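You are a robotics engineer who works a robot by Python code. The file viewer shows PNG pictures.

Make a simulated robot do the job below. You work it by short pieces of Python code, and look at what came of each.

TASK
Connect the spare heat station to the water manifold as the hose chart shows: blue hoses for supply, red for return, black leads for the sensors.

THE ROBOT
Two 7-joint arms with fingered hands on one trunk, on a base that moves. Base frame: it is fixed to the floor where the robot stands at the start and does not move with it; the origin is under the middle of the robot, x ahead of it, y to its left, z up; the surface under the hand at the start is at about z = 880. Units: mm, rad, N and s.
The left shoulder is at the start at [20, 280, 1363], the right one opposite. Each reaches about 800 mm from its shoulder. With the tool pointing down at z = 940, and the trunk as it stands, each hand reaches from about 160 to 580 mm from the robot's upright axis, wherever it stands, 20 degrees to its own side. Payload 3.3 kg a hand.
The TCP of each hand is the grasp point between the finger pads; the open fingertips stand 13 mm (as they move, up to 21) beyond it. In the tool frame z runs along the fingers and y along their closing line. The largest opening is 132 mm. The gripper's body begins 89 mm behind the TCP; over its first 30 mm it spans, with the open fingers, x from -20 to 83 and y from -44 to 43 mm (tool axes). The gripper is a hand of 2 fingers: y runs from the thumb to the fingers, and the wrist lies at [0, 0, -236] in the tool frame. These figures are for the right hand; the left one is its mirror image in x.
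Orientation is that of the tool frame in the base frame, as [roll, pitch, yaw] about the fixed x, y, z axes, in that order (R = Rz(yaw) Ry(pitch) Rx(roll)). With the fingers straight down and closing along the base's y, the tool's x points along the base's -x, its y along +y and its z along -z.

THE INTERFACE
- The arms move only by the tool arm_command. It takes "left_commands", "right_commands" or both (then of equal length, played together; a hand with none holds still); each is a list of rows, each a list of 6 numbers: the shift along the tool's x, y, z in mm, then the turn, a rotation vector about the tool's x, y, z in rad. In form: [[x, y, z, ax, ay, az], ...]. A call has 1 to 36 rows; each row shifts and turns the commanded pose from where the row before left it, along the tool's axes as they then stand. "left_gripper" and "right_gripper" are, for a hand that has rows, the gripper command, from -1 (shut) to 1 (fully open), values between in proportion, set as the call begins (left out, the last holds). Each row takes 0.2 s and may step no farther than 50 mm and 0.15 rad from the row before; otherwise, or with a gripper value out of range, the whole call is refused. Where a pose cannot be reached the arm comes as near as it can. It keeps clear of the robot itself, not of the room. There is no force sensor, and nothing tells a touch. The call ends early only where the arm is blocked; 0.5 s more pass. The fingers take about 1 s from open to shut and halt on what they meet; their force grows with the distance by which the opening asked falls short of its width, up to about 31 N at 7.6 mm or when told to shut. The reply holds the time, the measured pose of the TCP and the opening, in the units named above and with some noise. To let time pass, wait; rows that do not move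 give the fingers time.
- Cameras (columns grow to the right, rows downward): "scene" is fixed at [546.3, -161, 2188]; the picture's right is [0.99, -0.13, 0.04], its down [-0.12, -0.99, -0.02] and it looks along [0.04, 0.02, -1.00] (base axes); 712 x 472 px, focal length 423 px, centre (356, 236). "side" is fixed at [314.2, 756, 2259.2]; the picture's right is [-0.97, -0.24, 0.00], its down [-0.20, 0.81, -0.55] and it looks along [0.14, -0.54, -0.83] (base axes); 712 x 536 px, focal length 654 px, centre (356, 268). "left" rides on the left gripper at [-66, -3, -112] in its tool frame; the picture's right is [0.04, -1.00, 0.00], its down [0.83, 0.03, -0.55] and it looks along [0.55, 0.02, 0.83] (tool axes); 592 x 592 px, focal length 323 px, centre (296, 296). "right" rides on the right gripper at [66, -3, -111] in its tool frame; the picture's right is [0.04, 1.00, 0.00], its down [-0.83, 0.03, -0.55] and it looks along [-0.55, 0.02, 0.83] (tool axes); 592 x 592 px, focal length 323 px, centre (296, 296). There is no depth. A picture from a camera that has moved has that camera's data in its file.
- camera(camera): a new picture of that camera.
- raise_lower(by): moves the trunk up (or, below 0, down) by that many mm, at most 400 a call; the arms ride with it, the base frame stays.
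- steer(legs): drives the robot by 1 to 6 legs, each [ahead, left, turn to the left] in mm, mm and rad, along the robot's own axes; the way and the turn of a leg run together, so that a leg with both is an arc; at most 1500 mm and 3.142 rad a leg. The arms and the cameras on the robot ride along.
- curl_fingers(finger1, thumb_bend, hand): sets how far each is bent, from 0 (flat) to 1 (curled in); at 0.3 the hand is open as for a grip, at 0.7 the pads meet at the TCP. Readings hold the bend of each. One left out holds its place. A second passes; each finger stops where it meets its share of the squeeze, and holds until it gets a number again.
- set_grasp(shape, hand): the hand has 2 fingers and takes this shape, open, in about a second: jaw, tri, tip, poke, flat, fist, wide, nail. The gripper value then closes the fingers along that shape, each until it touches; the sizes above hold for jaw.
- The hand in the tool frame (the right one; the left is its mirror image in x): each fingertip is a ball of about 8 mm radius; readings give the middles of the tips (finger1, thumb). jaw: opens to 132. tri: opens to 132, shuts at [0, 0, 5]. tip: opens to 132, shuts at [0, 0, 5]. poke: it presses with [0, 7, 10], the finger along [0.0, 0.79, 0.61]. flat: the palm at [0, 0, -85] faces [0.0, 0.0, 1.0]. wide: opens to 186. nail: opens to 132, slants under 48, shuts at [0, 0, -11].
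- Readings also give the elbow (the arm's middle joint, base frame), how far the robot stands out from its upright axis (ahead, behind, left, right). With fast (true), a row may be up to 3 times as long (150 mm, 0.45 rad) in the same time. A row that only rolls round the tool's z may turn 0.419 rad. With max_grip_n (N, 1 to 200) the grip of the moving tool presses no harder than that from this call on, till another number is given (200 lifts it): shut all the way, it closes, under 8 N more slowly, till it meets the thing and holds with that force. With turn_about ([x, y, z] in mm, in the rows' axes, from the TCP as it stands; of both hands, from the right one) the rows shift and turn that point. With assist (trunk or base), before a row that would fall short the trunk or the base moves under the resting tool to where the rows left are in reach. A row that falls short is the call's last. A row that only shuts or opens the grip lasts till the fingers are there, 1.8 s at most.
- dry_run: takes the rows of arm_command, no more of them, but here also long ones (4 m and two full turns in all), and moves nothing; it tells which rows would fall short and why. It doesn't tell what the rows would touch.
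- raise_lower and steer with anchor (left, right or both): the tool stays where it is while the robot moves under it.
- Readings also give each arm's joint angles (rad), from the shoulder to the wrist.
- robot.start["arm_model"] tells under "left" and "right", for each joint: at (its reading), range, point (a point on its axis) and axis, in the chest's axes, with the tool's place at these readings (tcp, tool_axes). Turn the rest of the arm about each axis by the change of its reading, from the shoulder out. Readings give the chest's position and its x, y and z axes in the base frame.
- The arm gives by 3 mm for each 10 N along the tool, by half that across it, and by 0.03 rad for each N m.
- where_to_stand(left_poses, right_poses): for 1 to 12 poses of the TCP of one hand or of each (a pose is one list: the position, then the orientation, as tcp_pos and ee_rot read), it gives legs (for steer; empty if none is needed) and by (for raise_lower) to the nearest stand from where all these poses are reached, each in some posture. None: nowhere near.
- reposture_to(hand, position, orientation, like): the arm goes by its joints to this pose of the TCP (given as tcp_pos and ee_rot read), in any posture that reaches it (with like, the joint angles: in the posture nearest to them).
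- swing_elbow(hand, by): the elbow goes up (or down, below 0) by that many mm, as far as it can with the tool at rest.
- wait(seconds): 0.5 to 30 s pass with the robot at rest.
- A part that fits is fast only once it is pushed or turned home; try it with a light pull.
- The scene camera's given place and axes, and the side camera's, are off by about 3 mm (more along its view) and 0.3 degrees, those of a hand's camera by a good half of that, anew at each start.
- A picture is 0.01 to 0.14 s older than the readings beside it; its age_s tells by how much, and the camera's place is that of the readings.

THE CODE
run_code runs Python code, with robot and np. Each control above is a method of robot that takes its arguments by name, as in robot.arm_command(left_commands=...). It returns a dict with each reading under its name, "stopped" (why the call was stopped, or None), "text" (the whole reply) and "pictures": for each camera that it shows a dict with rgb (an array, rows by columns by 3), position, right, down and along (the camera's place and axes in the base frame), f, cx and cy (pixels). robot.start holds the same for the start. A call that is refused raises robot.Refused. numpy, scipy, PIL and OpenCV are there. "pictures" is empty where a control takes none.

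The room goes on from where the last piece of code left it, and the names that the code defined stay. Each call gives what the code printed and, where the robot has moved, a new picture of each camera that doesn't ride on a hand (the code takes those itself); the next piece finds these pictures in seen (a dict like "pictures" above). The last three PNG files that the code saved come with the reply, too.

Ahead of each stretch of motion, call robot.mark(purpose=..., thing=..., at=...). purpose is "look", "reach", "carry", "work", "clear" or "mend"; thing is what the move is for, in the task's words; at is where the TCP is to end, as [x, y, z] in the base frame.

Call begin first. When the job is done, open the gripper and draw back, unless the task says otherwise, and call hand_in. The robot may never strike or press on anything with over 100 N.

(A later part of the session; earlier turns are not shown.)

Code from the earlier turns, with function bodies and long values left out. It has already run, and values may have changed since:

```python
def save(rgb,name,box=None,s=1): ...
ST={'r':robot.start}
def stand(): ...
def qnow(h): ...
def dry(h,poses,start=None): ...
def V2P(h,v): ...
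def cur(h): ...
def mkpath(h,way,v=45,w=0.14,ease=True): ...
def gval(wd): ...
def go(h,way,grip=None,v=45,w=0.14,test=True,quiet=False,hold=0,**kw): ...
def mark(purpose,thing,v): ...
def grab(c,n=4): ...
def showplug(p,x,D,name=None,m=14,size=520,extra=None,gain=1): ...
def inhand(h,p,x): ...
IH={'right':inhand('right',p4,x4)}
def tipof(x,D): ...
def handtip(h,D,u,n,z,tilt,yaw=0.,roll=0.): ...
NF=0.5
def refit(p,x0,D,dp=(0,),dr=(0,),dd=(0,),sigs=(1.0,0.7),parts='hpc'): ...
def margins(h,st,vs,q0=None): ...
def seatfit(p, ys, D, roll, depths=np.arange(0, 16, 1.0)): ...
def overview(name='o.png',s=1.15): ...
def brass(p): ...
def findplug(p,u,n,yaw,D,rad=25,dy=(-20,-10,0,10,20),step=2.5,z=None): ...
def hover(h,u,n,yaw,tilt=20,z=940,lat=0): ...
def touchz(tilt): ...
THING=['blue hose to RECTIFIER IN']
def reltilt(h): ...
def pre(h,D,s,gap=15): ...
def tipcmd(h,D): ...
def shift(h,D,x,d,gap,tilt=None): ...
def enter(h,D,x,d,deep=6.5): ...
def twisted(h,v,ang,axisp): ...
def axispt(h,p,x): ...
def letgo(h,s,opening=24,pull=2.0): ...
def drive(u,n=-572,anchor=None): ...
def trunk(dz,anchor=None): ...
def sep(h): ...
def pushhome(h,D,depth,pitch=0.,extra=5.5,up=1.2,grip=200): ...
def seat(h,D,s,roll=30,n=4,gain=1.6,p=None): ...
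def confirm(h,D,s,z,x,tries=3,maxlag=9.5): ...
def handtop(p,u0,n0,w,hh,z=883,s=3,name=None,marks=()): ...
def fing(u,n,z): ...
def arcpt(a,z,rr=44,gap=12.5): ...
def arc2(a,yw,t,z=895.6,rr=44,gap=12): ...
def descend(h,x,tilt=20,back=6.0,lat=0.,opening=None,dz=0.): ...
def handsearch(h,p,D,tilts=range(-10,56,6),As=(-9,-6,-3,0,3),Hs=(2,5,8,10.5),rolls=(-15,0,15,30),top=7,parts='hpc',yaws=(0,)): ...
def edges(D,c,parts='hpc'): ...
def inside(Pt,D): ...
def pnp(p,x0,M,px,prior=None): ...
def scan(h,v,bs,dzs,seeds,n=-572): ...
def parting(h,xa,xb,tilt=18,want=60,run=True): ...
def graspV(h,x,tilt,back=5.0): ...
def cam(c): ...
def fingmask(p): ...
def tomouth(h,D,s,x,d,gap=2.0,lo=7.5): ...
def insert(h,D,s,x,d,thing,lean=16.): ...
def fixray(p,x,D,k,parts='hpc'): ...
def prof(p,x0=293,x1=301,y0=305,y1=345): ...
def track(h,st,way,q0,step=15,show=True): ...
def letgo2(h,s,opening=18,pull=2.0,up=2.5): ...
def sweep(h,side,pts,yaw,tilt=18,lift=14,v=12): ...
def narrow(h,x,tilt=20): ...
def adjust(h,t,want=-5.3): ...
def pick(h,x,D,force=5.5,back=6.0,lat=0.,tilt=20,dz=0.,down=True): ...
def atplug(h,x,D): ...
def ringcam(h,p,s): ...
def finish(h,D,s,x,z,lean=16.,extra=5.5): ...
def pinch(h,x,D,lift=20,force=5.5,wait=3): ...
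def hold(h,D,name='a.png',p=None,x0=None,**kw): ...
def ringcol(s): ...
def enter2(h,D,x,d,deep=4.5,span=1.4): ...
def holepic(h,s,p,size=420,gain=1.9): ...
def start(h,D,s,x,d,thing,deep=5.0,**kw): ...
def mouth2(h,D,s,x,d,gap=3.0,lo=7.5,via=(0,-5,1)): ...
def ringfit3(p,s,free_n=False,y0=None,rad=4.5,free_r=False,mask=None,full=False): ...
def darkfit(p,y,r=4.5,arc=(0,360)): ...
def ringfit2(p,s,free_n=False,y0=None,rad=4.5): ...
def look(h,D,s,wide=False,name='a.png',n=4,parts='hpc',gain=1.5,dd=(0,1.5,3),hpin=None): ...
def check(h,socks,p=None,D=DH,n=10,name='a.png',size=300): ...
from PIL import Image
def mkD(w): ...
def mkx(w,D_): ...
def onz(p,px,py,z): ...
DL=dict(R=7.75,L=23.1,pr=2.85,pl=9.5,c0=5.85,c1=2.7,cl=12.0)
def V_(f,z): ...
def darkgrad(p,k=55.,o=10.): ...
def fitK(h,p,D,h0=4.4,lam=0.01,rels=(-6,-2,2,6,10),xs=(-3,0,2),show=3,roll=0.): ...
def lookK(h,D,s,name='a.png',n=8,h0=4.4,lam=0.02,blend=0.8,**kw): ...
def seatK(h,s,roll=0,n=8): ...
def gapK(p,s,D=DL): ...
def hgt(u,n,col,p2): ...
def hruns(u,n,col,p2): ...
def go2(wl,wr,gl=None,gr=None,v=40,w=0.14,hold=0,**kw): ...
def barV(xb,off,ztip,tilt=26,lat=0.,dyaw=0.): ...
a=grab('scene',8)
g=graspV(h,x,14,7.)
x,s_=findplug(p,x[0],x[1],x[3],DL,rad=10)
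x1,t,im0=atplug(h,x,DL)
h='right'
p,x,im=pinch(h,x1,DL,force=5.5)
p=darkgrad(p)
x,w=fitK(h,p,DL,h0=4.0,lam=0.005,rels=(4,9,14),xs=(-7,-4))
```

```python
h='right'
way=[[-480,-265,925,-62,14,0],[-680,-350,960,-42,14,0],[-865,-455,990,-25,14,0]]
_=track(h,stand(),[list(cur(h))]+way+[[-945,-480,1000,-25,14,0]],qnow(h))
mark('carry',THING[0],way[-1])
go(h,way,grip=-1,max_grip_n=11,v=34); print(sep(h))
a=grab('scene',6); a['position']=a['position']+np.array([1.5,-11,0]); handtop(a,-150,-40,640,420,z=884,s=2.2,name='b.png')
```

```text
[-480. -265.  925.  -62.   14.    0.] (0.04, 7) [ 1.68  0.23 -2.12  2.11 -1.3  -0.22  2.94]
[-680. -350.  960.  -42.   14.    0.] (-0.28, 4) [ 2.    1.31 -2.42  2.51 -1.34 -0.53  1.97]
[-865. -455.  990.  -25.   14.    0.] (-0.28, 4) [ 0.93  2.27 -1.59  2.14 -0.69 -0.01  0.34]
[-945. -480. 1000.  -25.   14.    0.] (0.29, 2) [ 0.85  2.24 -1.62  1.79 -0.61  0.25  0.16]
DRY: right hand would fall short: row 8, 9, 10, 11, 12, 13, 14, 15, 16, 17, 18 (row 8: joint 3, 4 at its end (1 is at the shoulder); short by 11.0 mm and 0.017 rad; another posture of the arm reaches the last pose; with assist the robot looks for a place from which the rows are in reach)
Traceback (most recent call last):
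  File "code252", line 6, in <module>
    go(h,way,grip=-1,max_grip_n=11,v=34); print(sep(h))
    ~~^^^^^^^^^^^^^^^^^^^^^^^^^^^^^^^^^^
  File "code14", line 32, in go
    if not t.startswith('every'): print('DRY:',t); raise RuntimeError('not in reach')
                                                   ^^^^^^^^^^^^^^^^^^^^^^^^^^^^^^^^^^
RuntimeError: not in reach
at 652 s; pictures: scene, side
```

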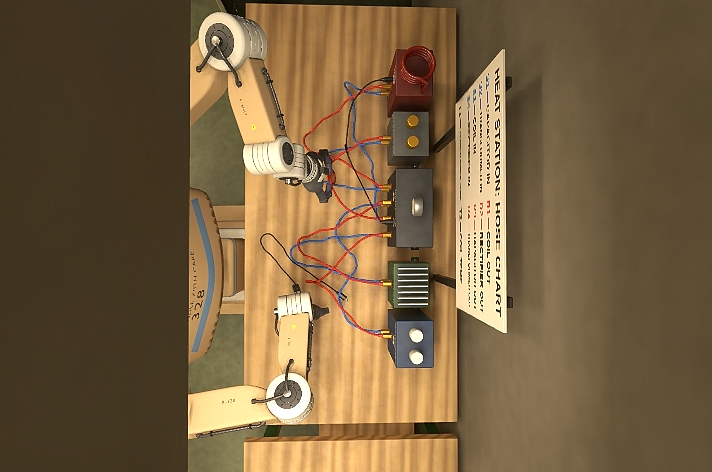

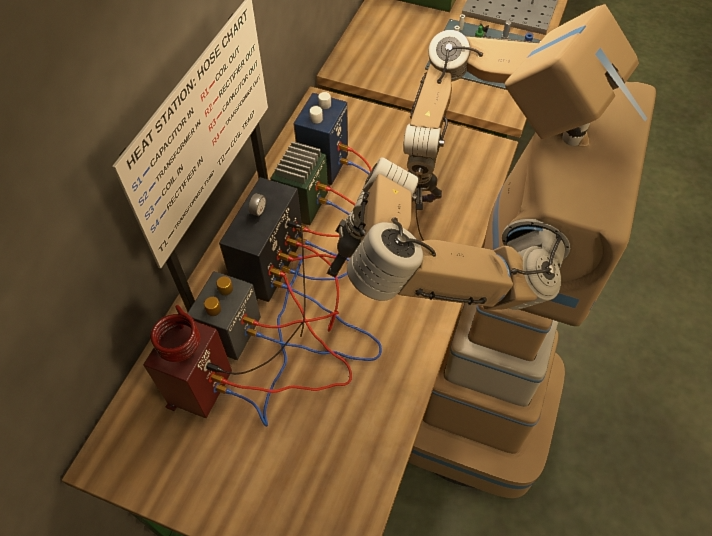

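```python
h='right'
way=[[-540,-205,945,-58,13,0],[-700,-205,995,-42,12,0],[-850,-300,1025,-28,12,0],[-915,-420,1025,-20,12,0]]
_=track(h,stand(),[list(cur(h))]+way+[[-955,-480,1025,-20,12,0]],qnow(h))
print(dry(h,[V2P(h,v_) for v_ in mkpath(h,way+[[-955,-480,1025,-20,12,0]],34)]))
sd=grab('side',6); Image.fromarray(np.clip(sd['rgb'][0:150,380:600]*1.2,0,255).astype(np.uint8)).resize((1100,750),Image.LANCZOS).save('c.png')
```

```text
[-540. -205.  945.  -58.   13.    0.] (0.07, 7) [ 1.8   0.46 -2.22  1.99 -1.17 -0.15  2.49]
[-700. -205.  995.  -42.   12.    0.] (0.21, 5) [ 2.    1.09 -2.22  1.99 -1.26 -0.13  1.6 ]
[-850. -300. 1025.  -28.   12.    0.] (-0.15, 5) [ 0.9   1.76 -0.96  1.89 -1.32 -0.04  0.68]
[-915. -420. 1025.  -20.   12.    0.] (0.24, 5) [ 0.7   2.19 -1.31  1.87 -0.75  0.25  0.26]
[-955. -480. 1025.  -20.   12.    0.] (0.32, 2) [ 0.73  2.25 -1.51  1.72 -0.64  0.38  0.08]
right hand would fall short: row 15, 16, 17, 18, 19, 20, 21, 22, 23 (row 15: joint 3, 5 at its end (1 is at the shoulder); short by 32.0 mm and 0.035 rad; another posture of the arm reaches the last pose; with assist the robot looks for a place from which the rows are in reach)
at 652 s; pictures: scene, side, c.png
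```

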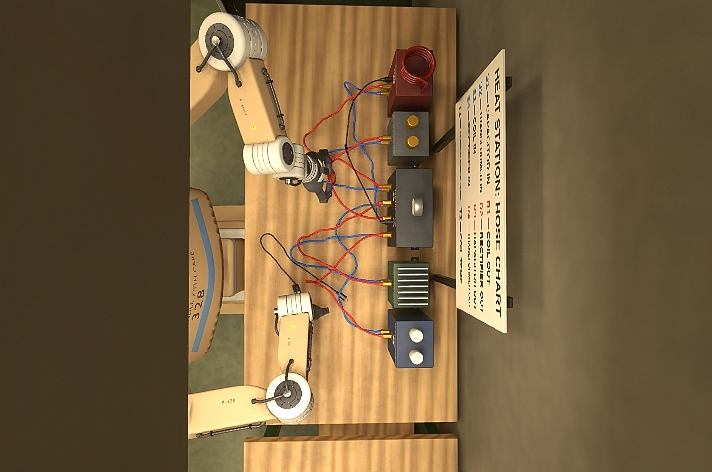

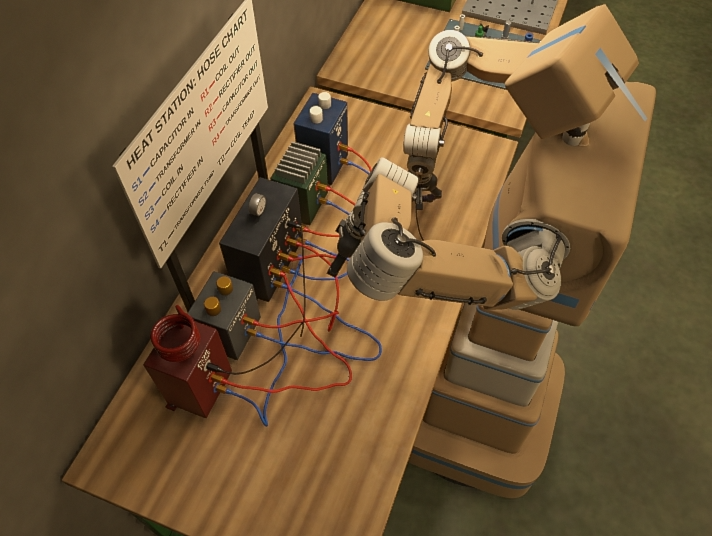

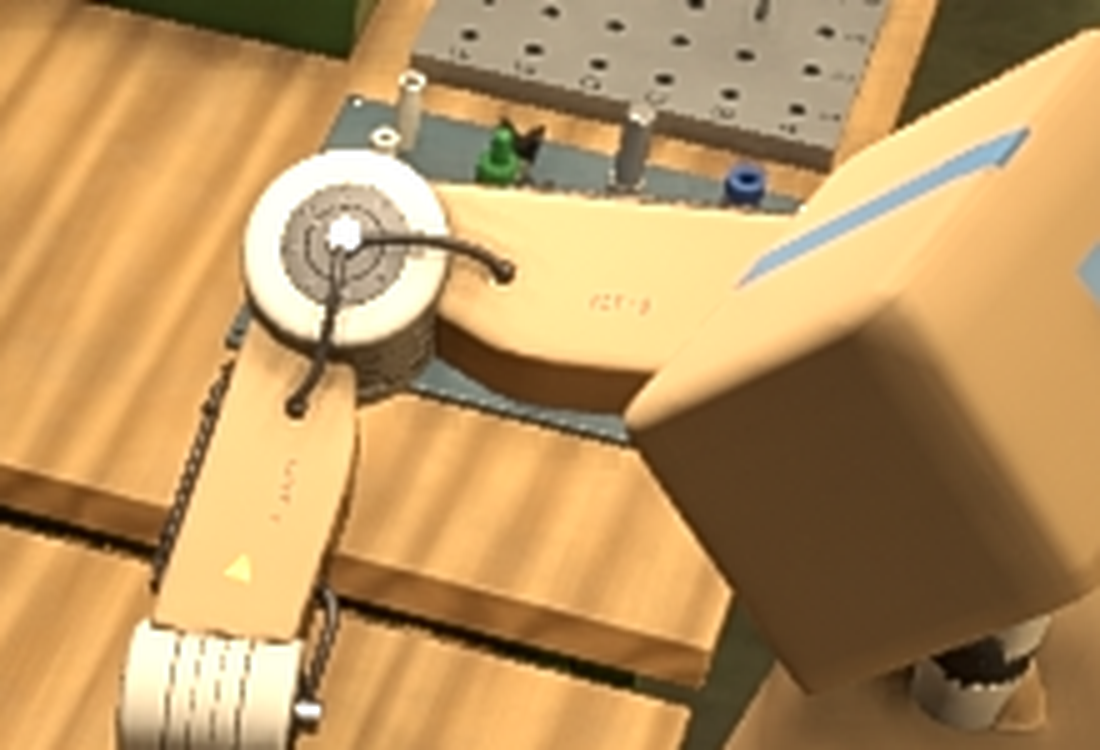

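```python
h='right'; ok_=[]; import time; t0=time.time()
ka=np.array([-332,-157,887.])
for yaw in (-70,-40,-10,20):
  for tl in (10,25,40):
    for ne,ze in ((-330,1050),(-420,1030),(-330,1150)):
        ue=ka[0]-np.sqrt(715**2-(ne-ka[1])**2-(ze-ka[2])**2)
        way=[[-540,-205,950,-73+(yaw+73)*.35,14+(tl-14)*.3,0],[-720,-205,(ze+950)/2+10,-73+(yaw+73)*.75,14+(tl-14)*.7,0],[ue+90,(ne-205)/2-20,ze-5,yaw,tl,0],[ue,ne,ze,yaw,tl,0]]
        t=dry(h,[V2P(h,v_) for v_ in mkpath(h,way,40)])
        print(yaw,tl,ne,ze,round(ue),t[:20] if t.startswith('every') else t[28:].split('(')[0][:14]+' '+t.split('(')[1][:40])
print(time.time()-t0)
```

```text
-70 10 -330 1050 -1006  row 14, 15, 1 row 14: joint 3, 5 at its end 
-70 10 -420 1030 -981  row 13, 14, 1 row 13: joint 3, 5 at its end 
-70 10 -330 1150 -974  row 13, 14, 1 row 13: joint 3, 5 at its end 
-70 25 -330 1050 -1006  row 14, 15, 1 row 14: joint 3, 5 at its end 
-70 25 -420 1030 -981  row 13, 14, 1 row 13: joint 3, 5 at its end 
-70 25 -330 1150 -974  row 13, 14, 1 row 13: joint 3, 5 at its end 
-70 40 -330 1050 -1006  row 13, 14, 1 row 13: joint 3, 5 at its end 
-70 40 -420 1030 -981  row 12, 13, 1 row 12: joint 3, 5 at its end 
-70 40 -330 1150 -974  row 12, 13, 1 row 12: joint 3, 5 at its end 
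-40 10 -330 1050 -1006  row 14, 15, 1 row 14: joint 3, 5 at its end 
-40 10 -420 1030 -981  row 13, 14, 1 row 13: joint 3, 5 at its end 
-40 10 -330 1150 -974  row 13, 14, 1 row 13: joint 3, 5 at its end 
-40 25 -330 1050 -1006 every row is in reac
-40 25 -420 1030 -981 every row is in reac
-40 25 -330 1150 -974  row 12, 13, 1 row 12: joint 3, 5 at its end 
-40 40 -330 1050 -1006 every row is in reac
-40 40 -420 1030 -981 every row is in reac
-40 40 -330 1150 -974  row 12, 13, 1 row 12: joint 3, 5 at its end 
-10 10 -330 1050 -1006  row 14, 15, 1 row 14: joint 3, 5 at its end 
-10 10 -420 1030 -981  row 13, 14, 1 row 13: joint 5 at its end 
-10 10 -330 1150 -974  row 13, 14, 1 row 13: joint 3, 5 at its end 
-10 25 -330 1050 -1006 every row is in reac
-10 25 -420 1030 -981 every row is in reac
-10 25 -330 1150 -974  row 12, 13, 1 row 12: joint 3, 5 at its end 
-10 40 -330 1050 -1006 every row is in reac
-10 40 -420 1030 -981 every row is in reac
-10 40 -330 1150 -974 every row is in reac
20 10 -330 1050 -1006  row 14, 15, 1 row 14: joint 3, 5 at its end 
20 10 -420 1030 -981 every row is in reac
20 10 -330 1150 -974  row 13, 14, 1 row 13: joint 3, 5 at its end 
20 25 -330 1050 -1006 every row is in reac
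20 25 -420 1030 -981 every row is in reac
20 25 -330 1150 -974  row 12, 13, 1 row 12: joint 3, 5 at its end 
20 40 -330 1050 -1006 every row is in reac
20 40 -420 1030 -981 every row is in reac
20 40 -330 1150 -974 every row is in reac
22.808632373809814
at 652 s; pictures: scene, side
```

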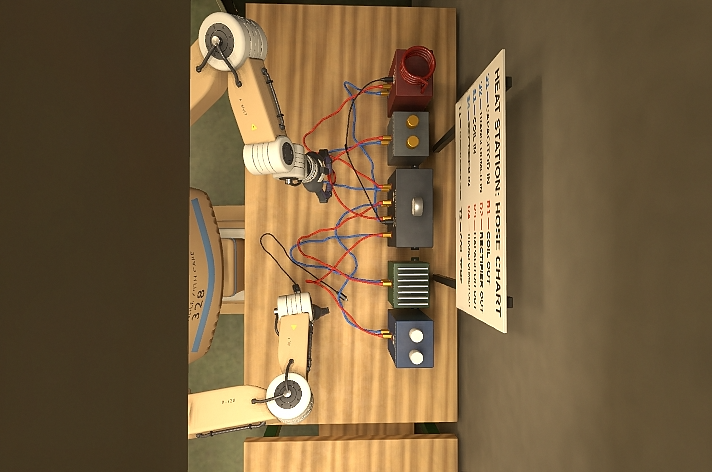

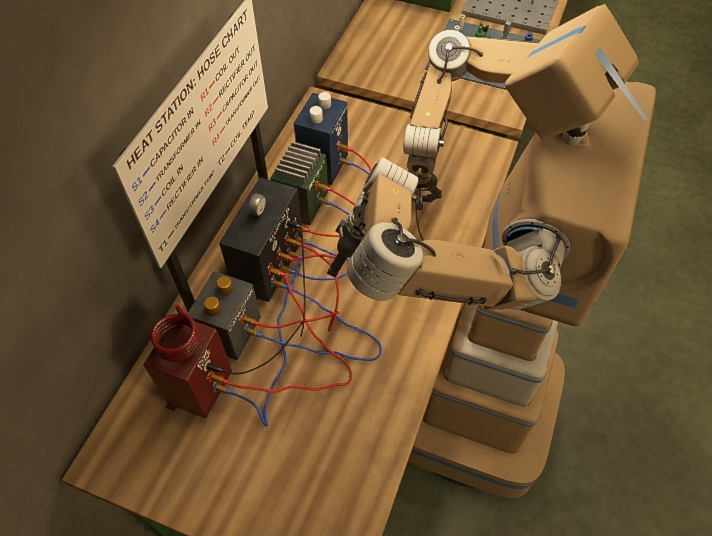

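```python
h='right'; yaw,tl=-10,28
way=[[-540,-205,950,-51,18,0],[-720,-210,1000,-26,24,0],[-880,-325,1028,yaw,tl,0],[-965,-420,1032,yaw,tl,0]]
gT=handtip(h,DL,-449.5,NF-14,1035,15); back=[[-880,-325,1050,yaw,tl,0],[-700,-190,1060,-5,24,0],[-520,-95,1050,0,18,0],gT]
print(dry(h,[V2P(h,v_) for v_ in mkpath(h,way+back,48)]))
mark('carry',THING[0],way[-1])
Vs=mkpath(h,way,36); 
go(h,way,grip=-1,max_grip_n=11,v=30); print(sep(h))
a=grab('scene',6); a['position']=a['position']+np.array([1.5,-11,0]); handtop(a,-150,-40,640,420,z=884,s=2.2,name='b.png')
```

```text
every row is in reach
right 24 rows; cmd [-965. -420. 1032.  -10.   28.    0.] err [ 0.11  1.8  -0.2   0.32 -0.04 -0.13] w 8.7 q [ 1.68  2.23 -1.6   1.6  -1.18  0.15 -0.44]
24.8
at 658 s; pictures: scene, side, b.png
```

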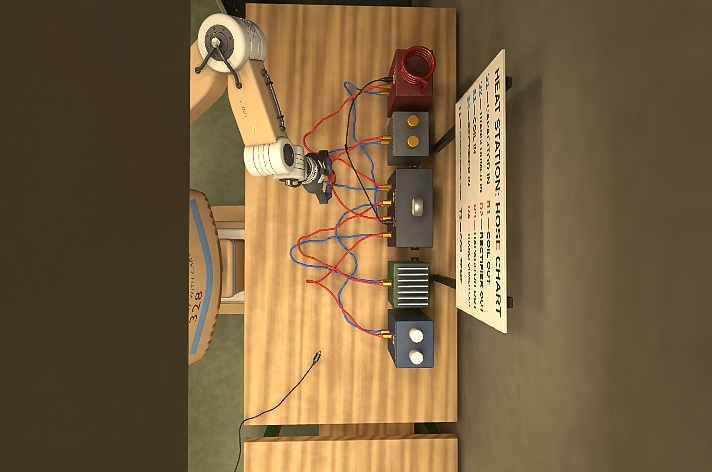

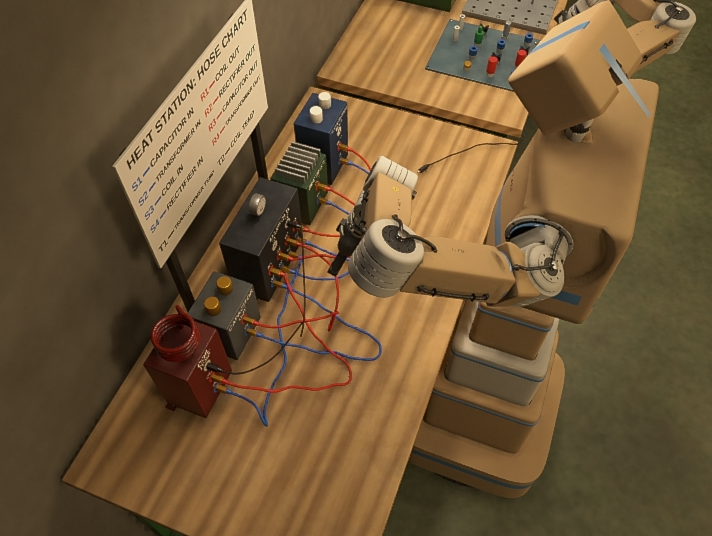

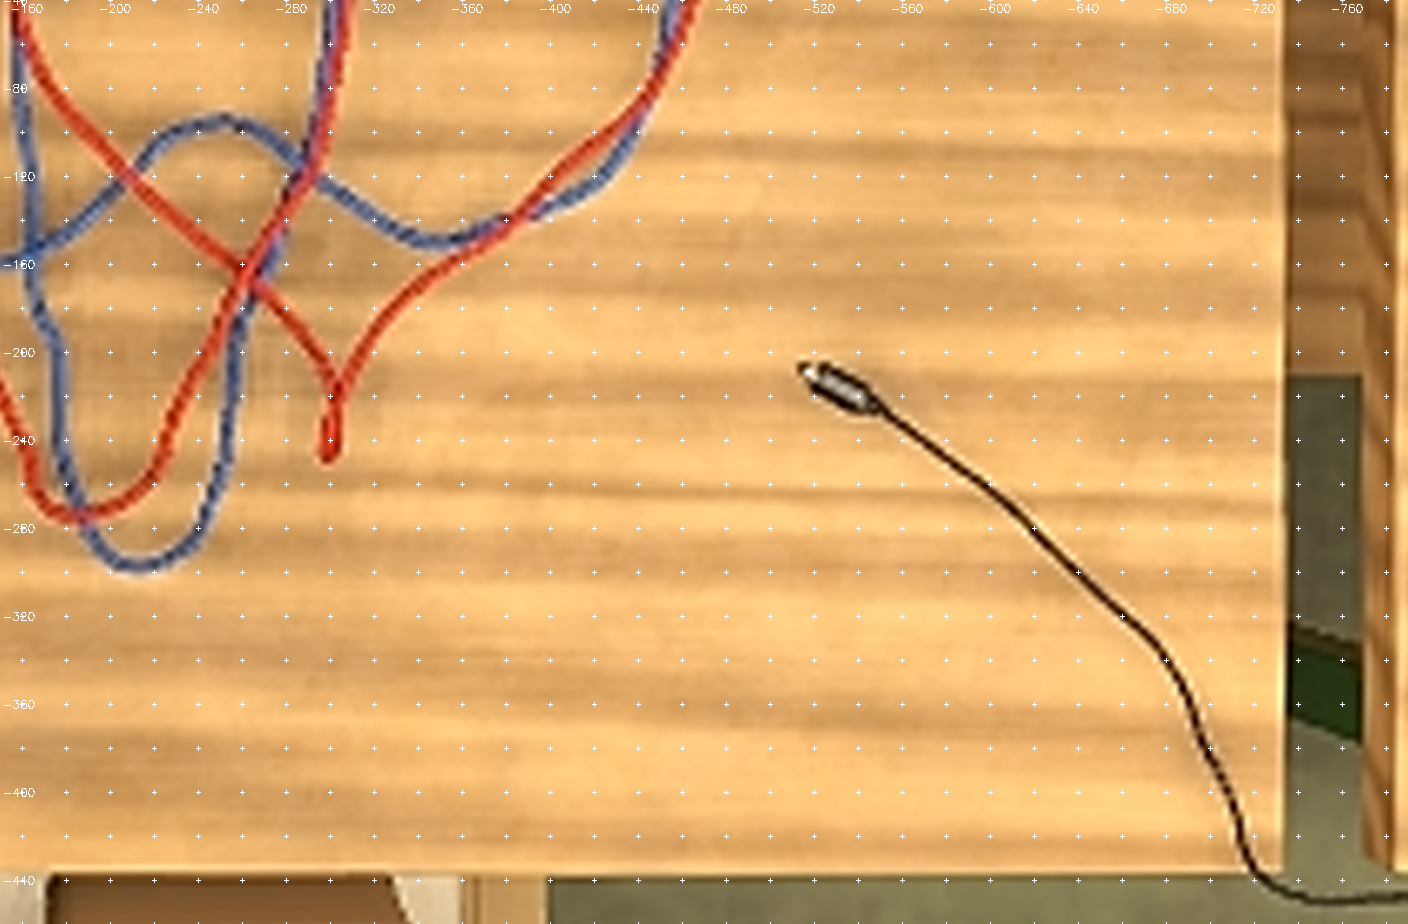

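```python
h='right'; p=darkgrad(fingmask(grab(h,6))); x,w=fitK(h,p,DL,h0=4.0,lam=0.004,rels=(-2,4,9,14),xs=(-7,-3),show=4); IH[h]=inhand(h,p,x)
save(showplug(p,x,DL,size=500,m=20,gain=1.7),'a.png')
Image.fromarray(np.clip(np.rot90(p['rgb'],2)*1.3,0,255).astype(np.uint8)).resize((888,888),Image.LANCZOS).save('b.png')
```

```text
1.478 [-5.4  0.7  4.2  0.9  3.4 -2.8]
1.478 [-5.4  0.7  4.2  0.9  3.4 -2.8]
1.478 [-5.4  0.7  4.2  0.9  3.4 -2.8]
1.478 [-5.4  0.7  4.2  0.9  3.4 -2.8]
at 658 s; pictures: a.png, b.png
```

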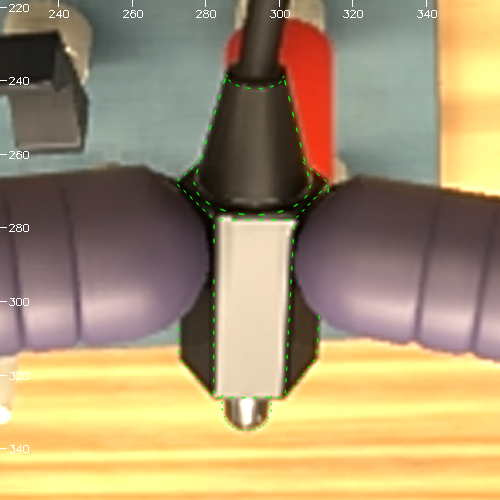

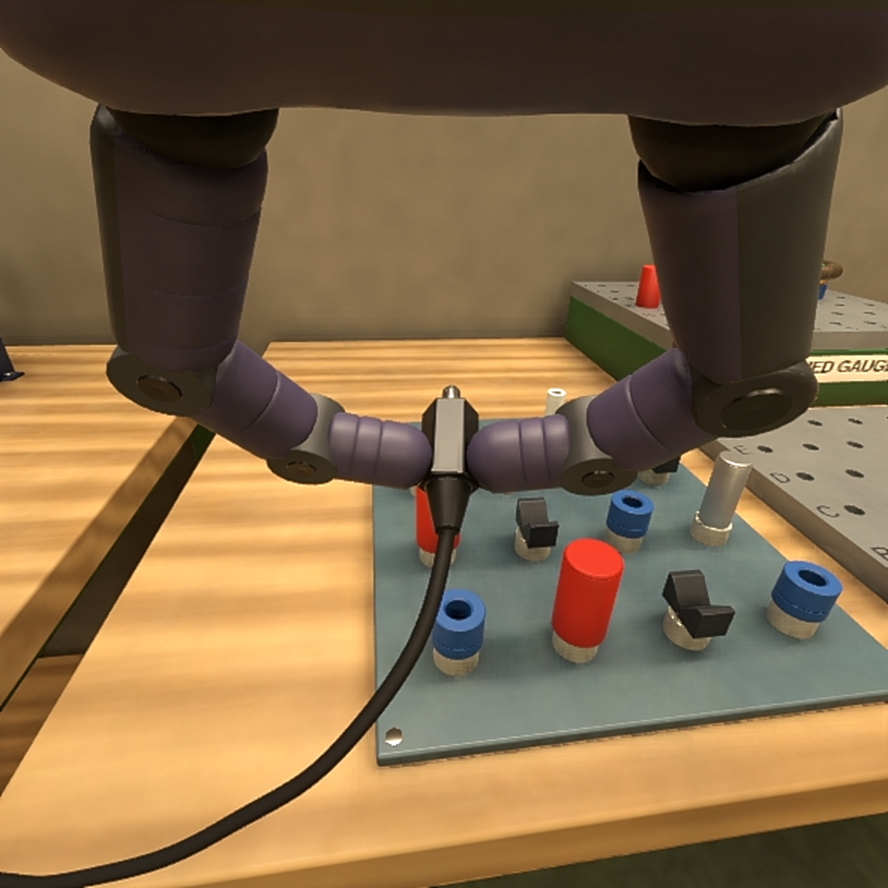

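```python
h='right'; gT=handtip(h,DL,-449.5,NF-15,1035,10); mark('carry',THING[0],gT)
back=[[-885,-335,1075,-10,28,0],[-700,-195,1075,-5,23,0],[-510,-95,1050,0,14,0],gT+[-6,-16,5,0,0,0],gT]
go(h,back,grip=-1,max_grip_n=12,v=28,hold=1)
p,x,d,im=lookK(h,DL,'traT',h0=4.2); overview()
```

```text
right 27 rows; cmd [-448.5  -39.  1025.1   -0.7   10.     0. ] err [-0.1   1.   -0.34  0.16  0.14 -0.32] w 8.3 q [ 1.81  0.19 -1.99  1.12 -1.23  0.21  0.97]
1.073 [-5.6  0.8  3.7  0.8  4.7  3.1]
1.052 [-5.5  0.8  3.8  0.7  4.3 -4.7]
tip-hole [  0.8 -13.3   3. ] off ray [ 0.8 -7.2] yaw 0.4 pitch 5.5 roll 3 rel 4.7 ring [-449.1 1031.6] -0.0 0.67 hand [-447.4  -37.8 1025.    -0.4   10.2   -0.2]
at 665 s; pictures: scene, side, a.png, o.png
```

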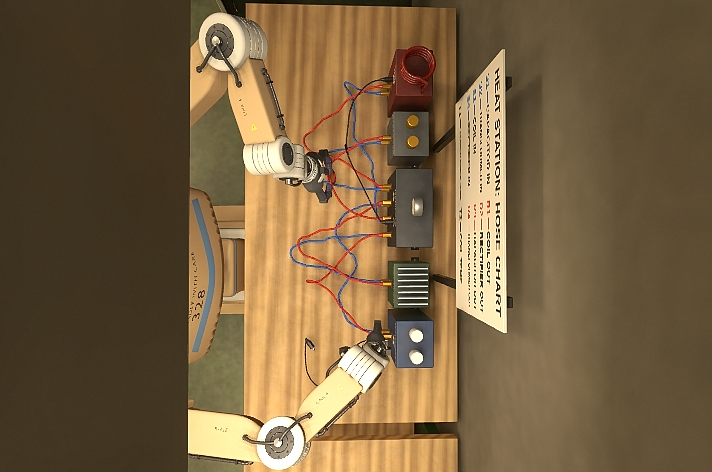

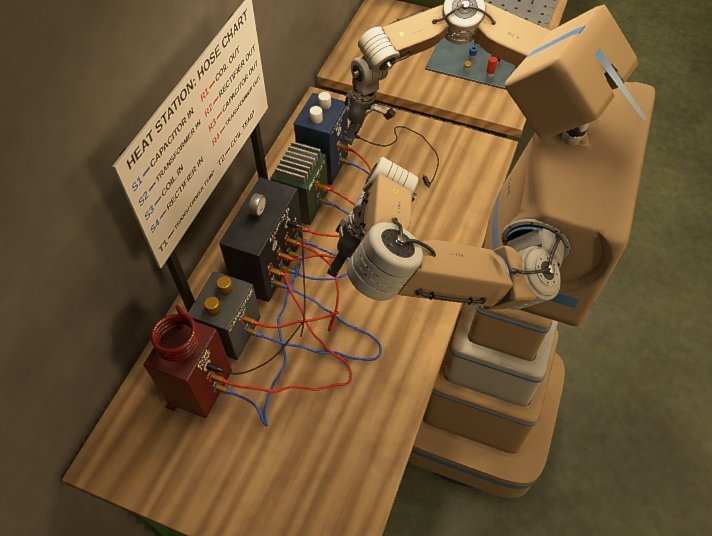

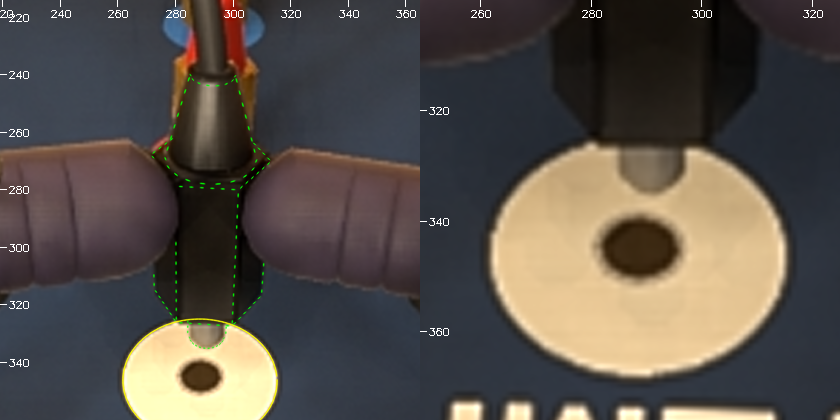

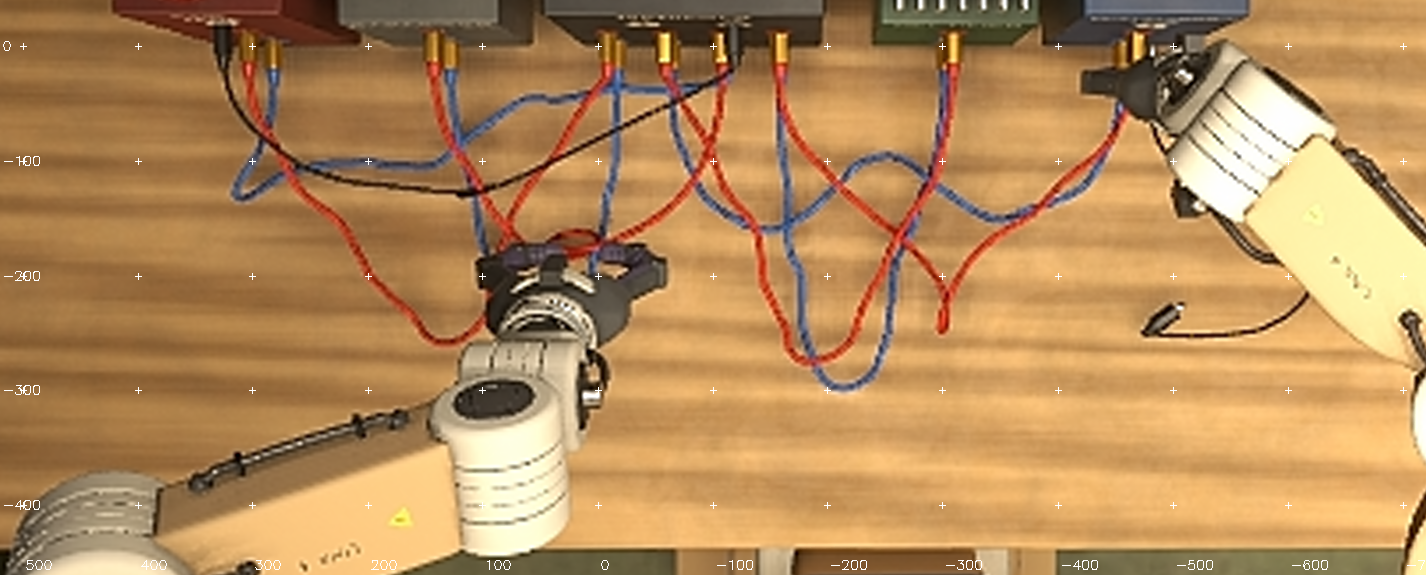

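```python
h='right'
g=shift(h,DL,x,d,3.2,tilt=8.0)+[0,0,1.8,0,0,0]; mark('work',THING[0],g+[0,13,0,0,0,0])
go(h,[g+[0,-4,0.5,0,0,0],g],v=6,w=0.07,hold=1,grip=-1,max_grip_n=12)
p,x,d,im=lookK(h,DL,'traT',h0=4.2)
```

```text
right 3 rows; cmd [-449.2  -29.3 1024.8   -1.1    8.     0. ] err [-0.08  1.42 -0.12  0.22 -0.04 -0.32] w 8.3 q [ 1.79  0.11 -2.04  0.93 -1.24  0.32  0.88]
1.122 [-5.6  1.   4.6  1.3  2.2  1.1]
1.119 [-5.6  1.   4.6  1.3  2.2 -6.4]
tip-hole [ 0.3 -3.1  1.9] off ray [ 0.3 -0.9] yaw 0.4 pitch 5.9 roll 1 rel 2.2 ring [-449.2 1031.5] -0.4 0.68 hand [-447.9  -28.4 1024.8   -0.9    8.1   -0.4]
at 666 s; pictures: scene, side, a.png
```

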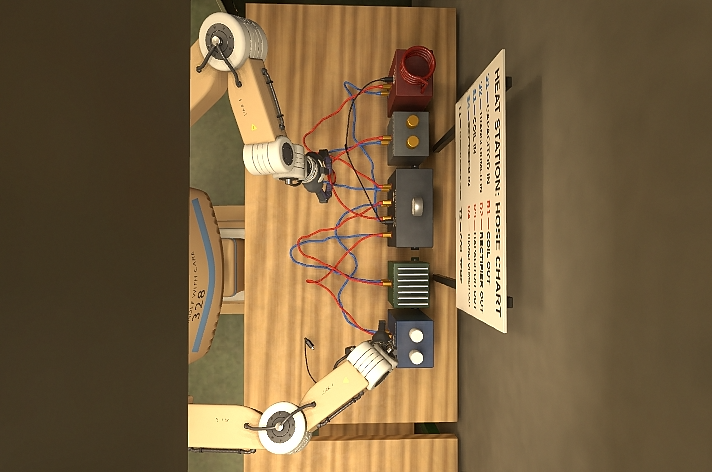

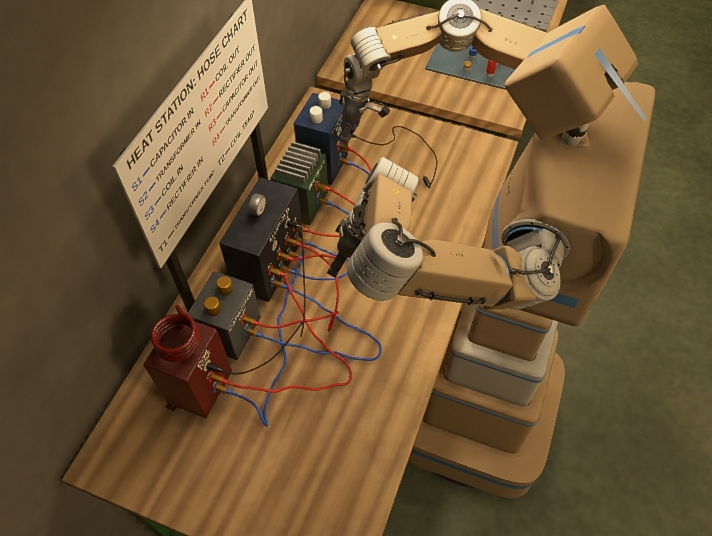

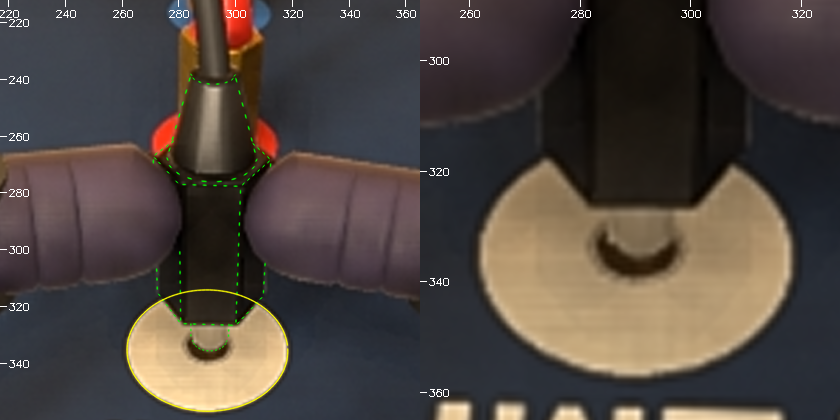

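```python
h='right'
enter2(h,DL,x,d,deep=5.0,span=1.8)
p,x,z,im=seatK(h,'traT'); save(im,'a.png')
```

```text
right 7 rows; cmd [-449.5  -21.2 1023.3   -1.1    8.     0. ] err [ 0.86  0.69 -1.59  0.21 -0.09 -0.37] w 8.2 q [ 1.78  0.07 -2.07  0.84 -1.23  0.36  0.84]
depth 0.4 yaw 0.5 pitch -1.0 roll 1 score 1.06 tips [-2.6  0.6  0.9] ring [-449.9 1032.1   -0.6] 0.68 hand [-449.1  -21.9 1022.    -0.9    8.    -0.4]
at 667 s; pictures: scene, side, a.png
```

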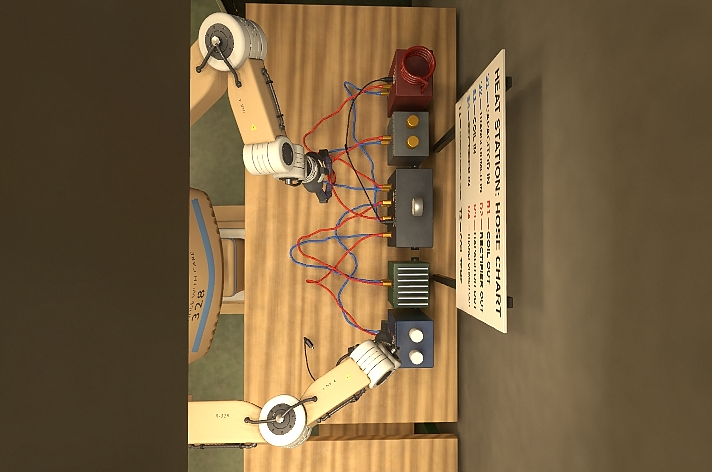

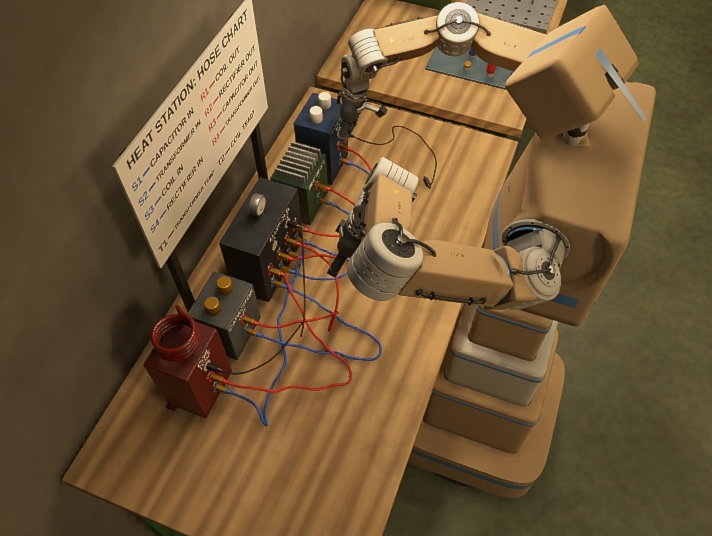

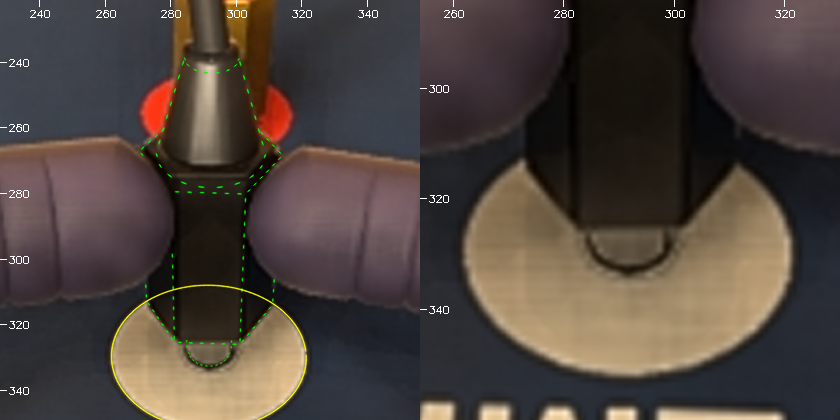

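```python
h='right'; c=cur(h)
go(h,[c+[0,1.6,1.2,0,0,0],c+[0,3.8,2.4,0,1,0]],v=2.5,w=0.06,hold=1,grip=-1,max_grip_n=14)
p,x,z,im=seatK(h,'traT'); save(im,'a.png')
```

```text
right 3 rows; cmd [-449.5  -17.4 1025.7   -1.1    9.     0. ] err [-0.8  -1.09 -2.69  0.14 -0.52 -0.43] w 6.7 q [ 1.78  0.07 -2.08  0.83 -1.23  0.36  0.84]
depth 3.9 yaw 1.8 pitch 0.4 roll -0 score 1.08 tips [-2.5  1.1  3. ] ring [-449.5 1031.6   -0.1] 0.71 hand [-449.1  -18.4 1023.6   -0.8    8.5   -0.4]
at 668 s; pictures: scene, side, a.png
```

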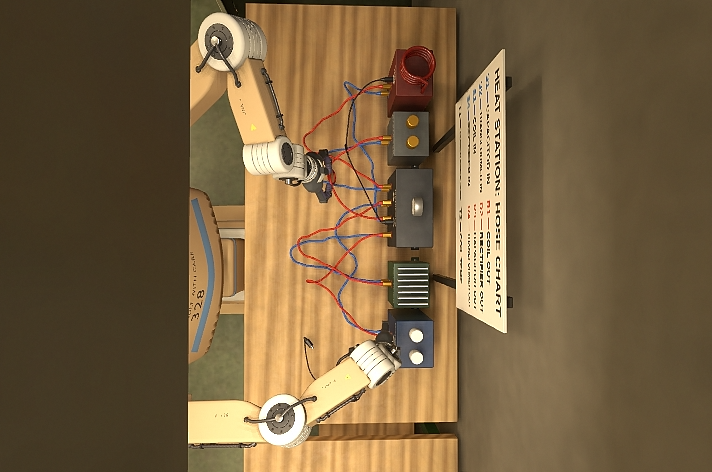

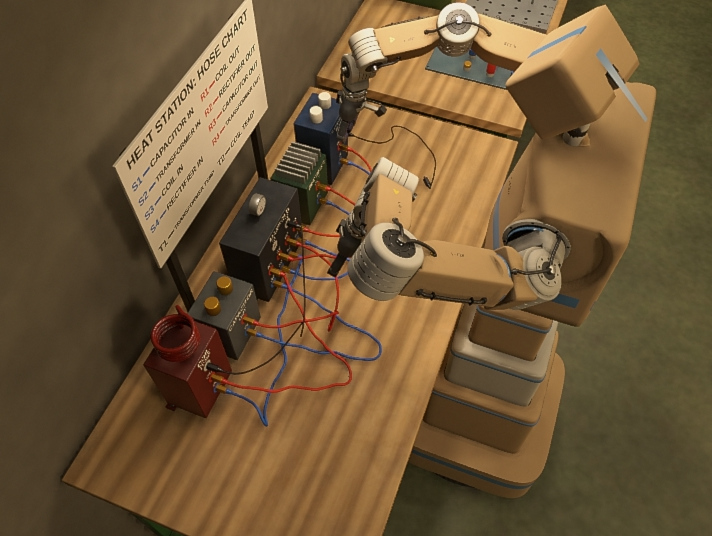

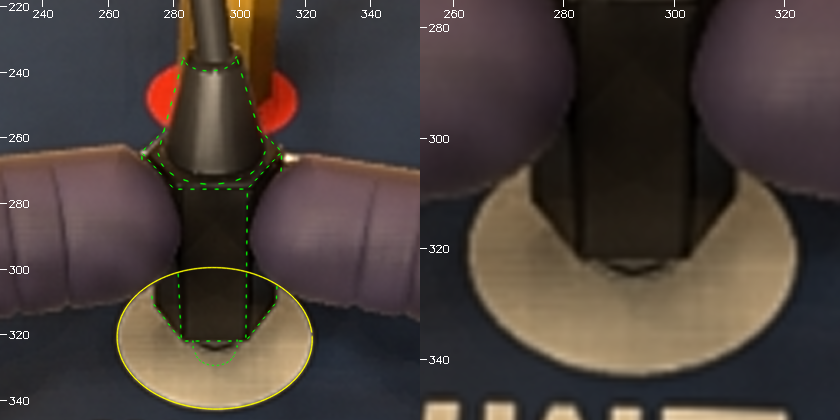

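```python
h='right'; s='traT'; c=cur(h)
go(h,[c+[0.2,2,0,0,0.5,0],c+[0.4,9.8,0.2,0,2,0]],v=3.0,hold=1,grip=-1,max_grip_n=200)
p,x,z,im=seatK(h,s); p0=p; z0=z.copy()
go(h,[cur(h)+[0,2.4,0,0,0,0]],v=3,hold=1)
p,x,z,im2=seatK(h,s); save(np.vstack([im,im2]),'a.png')
```

```text
right 6 rows; cmd [-449.1   -7.6 1025.9   -1.1   11.    -0. ] err [-0.6  -6.12 -2.39 -0.09 -0.51 -0.37] w 5.3 q [ 1.77  0.07 -2.07  0.84 -1.2   0.33  0.85]
depth 8.6 yaw 0.5 pitch 2.1 roll 1 score 1.11 tips [-2.2  0.6  3.2] ring [-450.2 1032.2   -1.4] 0.72 hand [-449.3  -14.5 1024.    -1.1   10.4   -0.5]
right 2 rows; cmd [-449.1   -5.2 1025.9   -1.1   11.    -0. ] err [-0.56 -7.42 -1.79  0.02 -0.63 -0.37] w 5.3 q [ 1.77  0.06 -2.09  0.8  -1.2   0.35  0.83]
depth 8.7 yaw 0.5 pitch 1.1 roll 2 score 1.09 tips [-1.5  0.5  2.9] ring [-450.8 1032.8   -1. ] 0.72 hand [-450.1  -13.  1024.7   -0.9   10.4   -0.4]
at 670 s; pictures: scene, side, a.png
```

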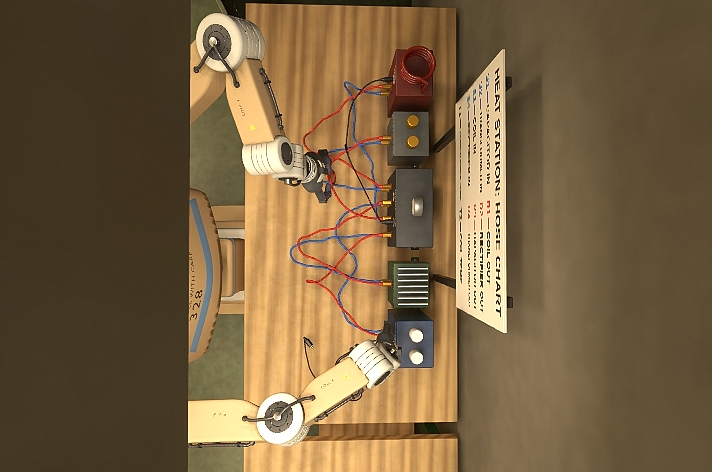

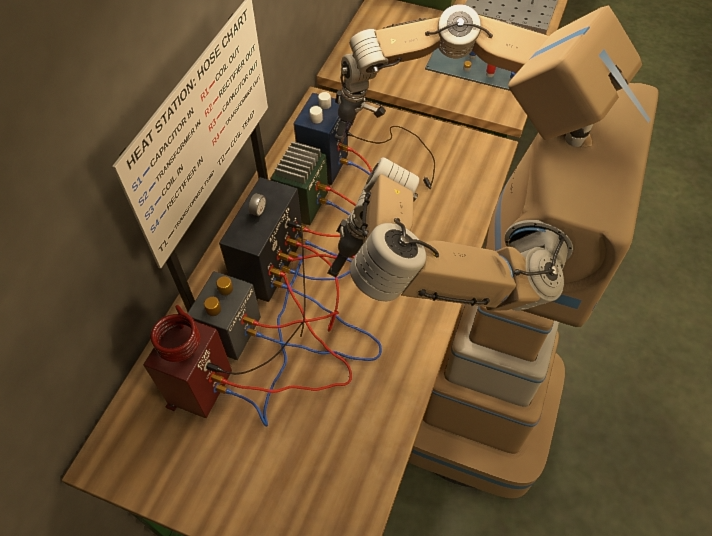

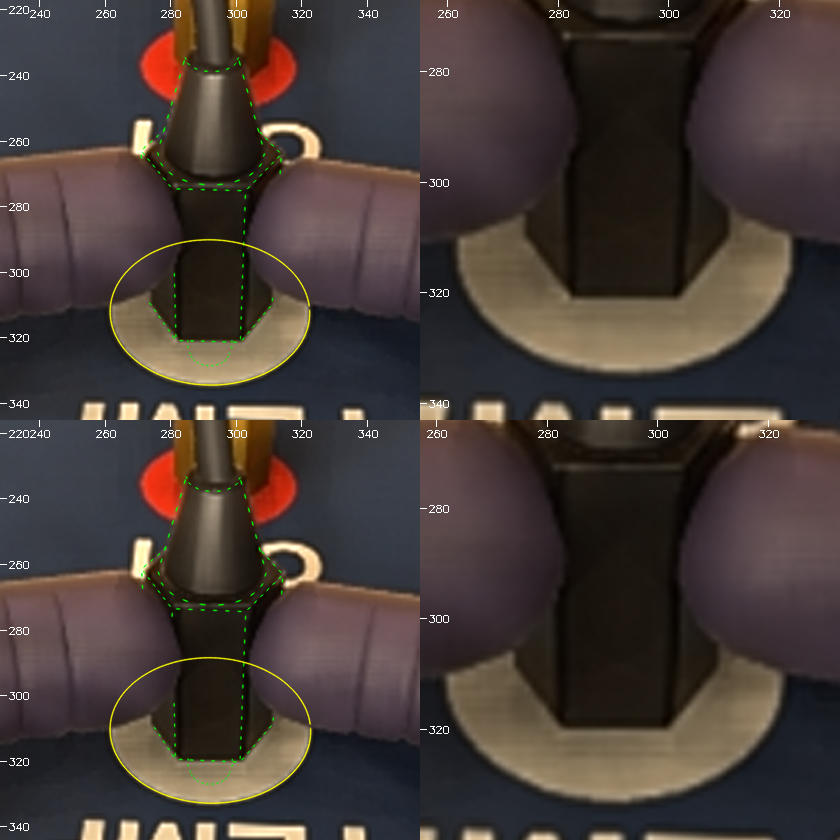

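```python
h='right'; s='traT'; z0=z.copy(); p0=p
go(h,[cur(h)+[0,1.6,1.3,0,0,0]],v=2.5,hold=1)
p,x,z,im2=seatK(h,s); save(np.hstack([im2,holepic(h,s,p0,gain=1.6)]),'a.png')
```

```text
right 2 rows; cmd [-449.1   -3.6 1027.2   -1.1   11.    -0. ] err [-0.52 -7.92 -3.99  0.02 -0.63 -0.37] w 5.3 q [ 1.77  0.05 -2.09  0.79 -1.2   0.36  0.83]
depth 9.0 yaw 0.2 pitch -0.1 roll 2 score 1.11 tips [-0.7  0.5  3.1] ring [-451.1 1033.    -0.4] 0.74 hand [-450.3  -11.5 1025.4   -1.    10.3   -0.4]
at 671 s; pictures: scene, side, a.png
```

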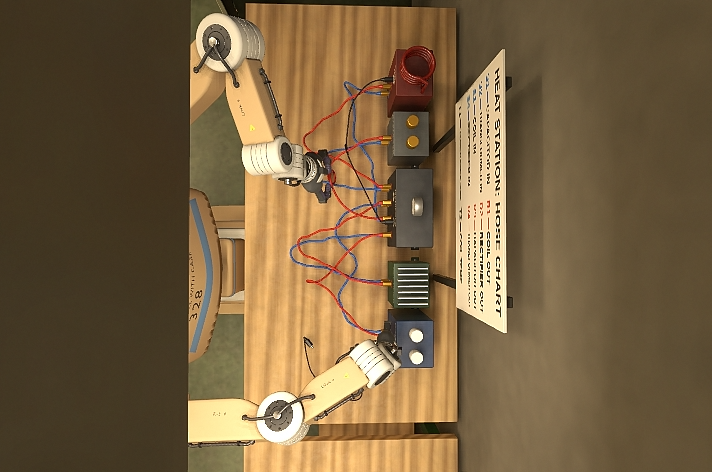

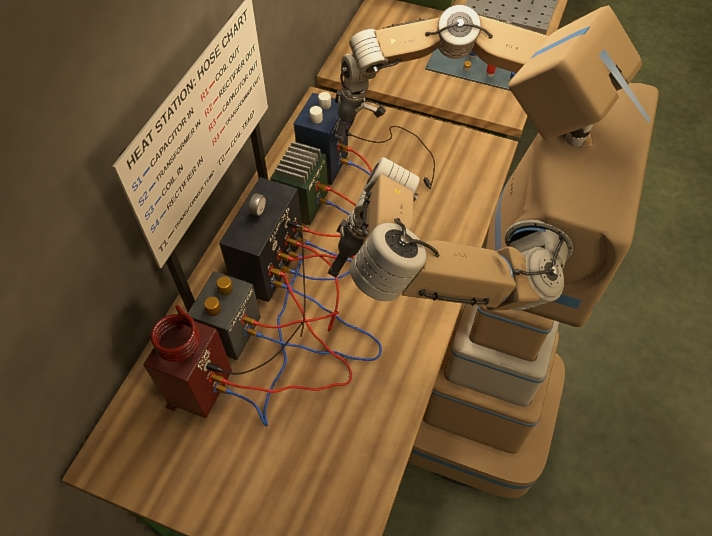

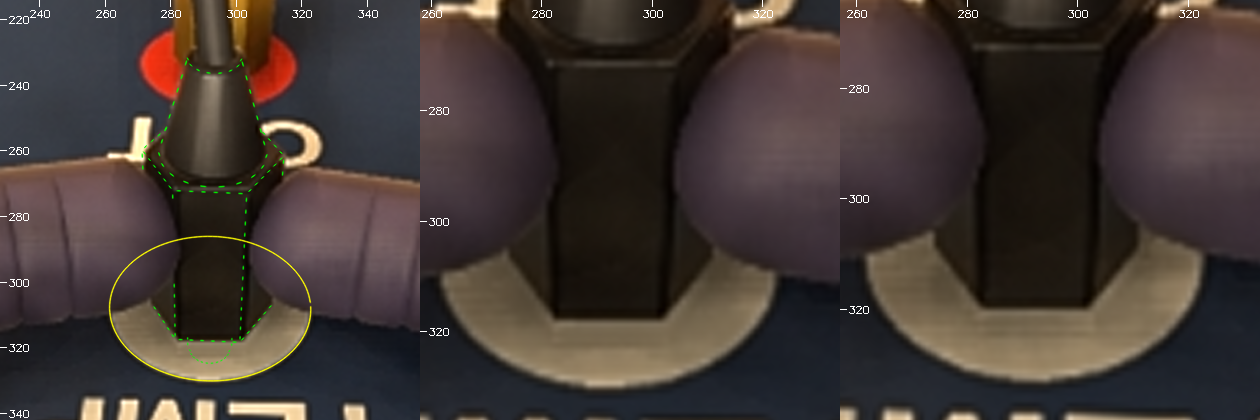

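```python
h='right'; s='traT'
g=letgo2(h,s,opening=25,up=1.5)
p,x,z,im=seatK(h,s); save(im,'a.png'); x,X=gapK(p,s)
a=grab('scene',8); a['position']=a['position']+np.array([1.5,-11,0]); handtop(a,-400,-60,300,280,z=884,s=3,name='b.png')
sd=grab('side',8); Image.fromarray(np.clip(sd['rgb'][105:215,330:470]*1.2,0,255).astype(np.uint8)).resize((1120,880),Image.LANCZOS).save('c.png')
```

```text
pull: hand moved [ 0.5 -0.8  0.2] lag 1.7
sep 41.8 err [-1.5  0.4 -0.1]
depth 8.7 yaw 0.1 pitch 2.1 roll 2 score 1.06 tips [-0.7  1.4  4. ] ring [-450.1 1031.9    0.5] 0.66 hand [-448.7  -10.7 1025.3   -1.    11.2   -0.3]
traT gap,yaw,pitch,roll,du [(np.float64(1.06), [0.8, 0.3, 2.0, 1.8, 0.0]), (np.float64(1.06), [0.8, 0.2, 2.1, 1.9, 0.0])] ring [-450.1 1031.9    0.5   12.5]
at 673 s; pictures: scene, side, a.png, b.png, c.png
```

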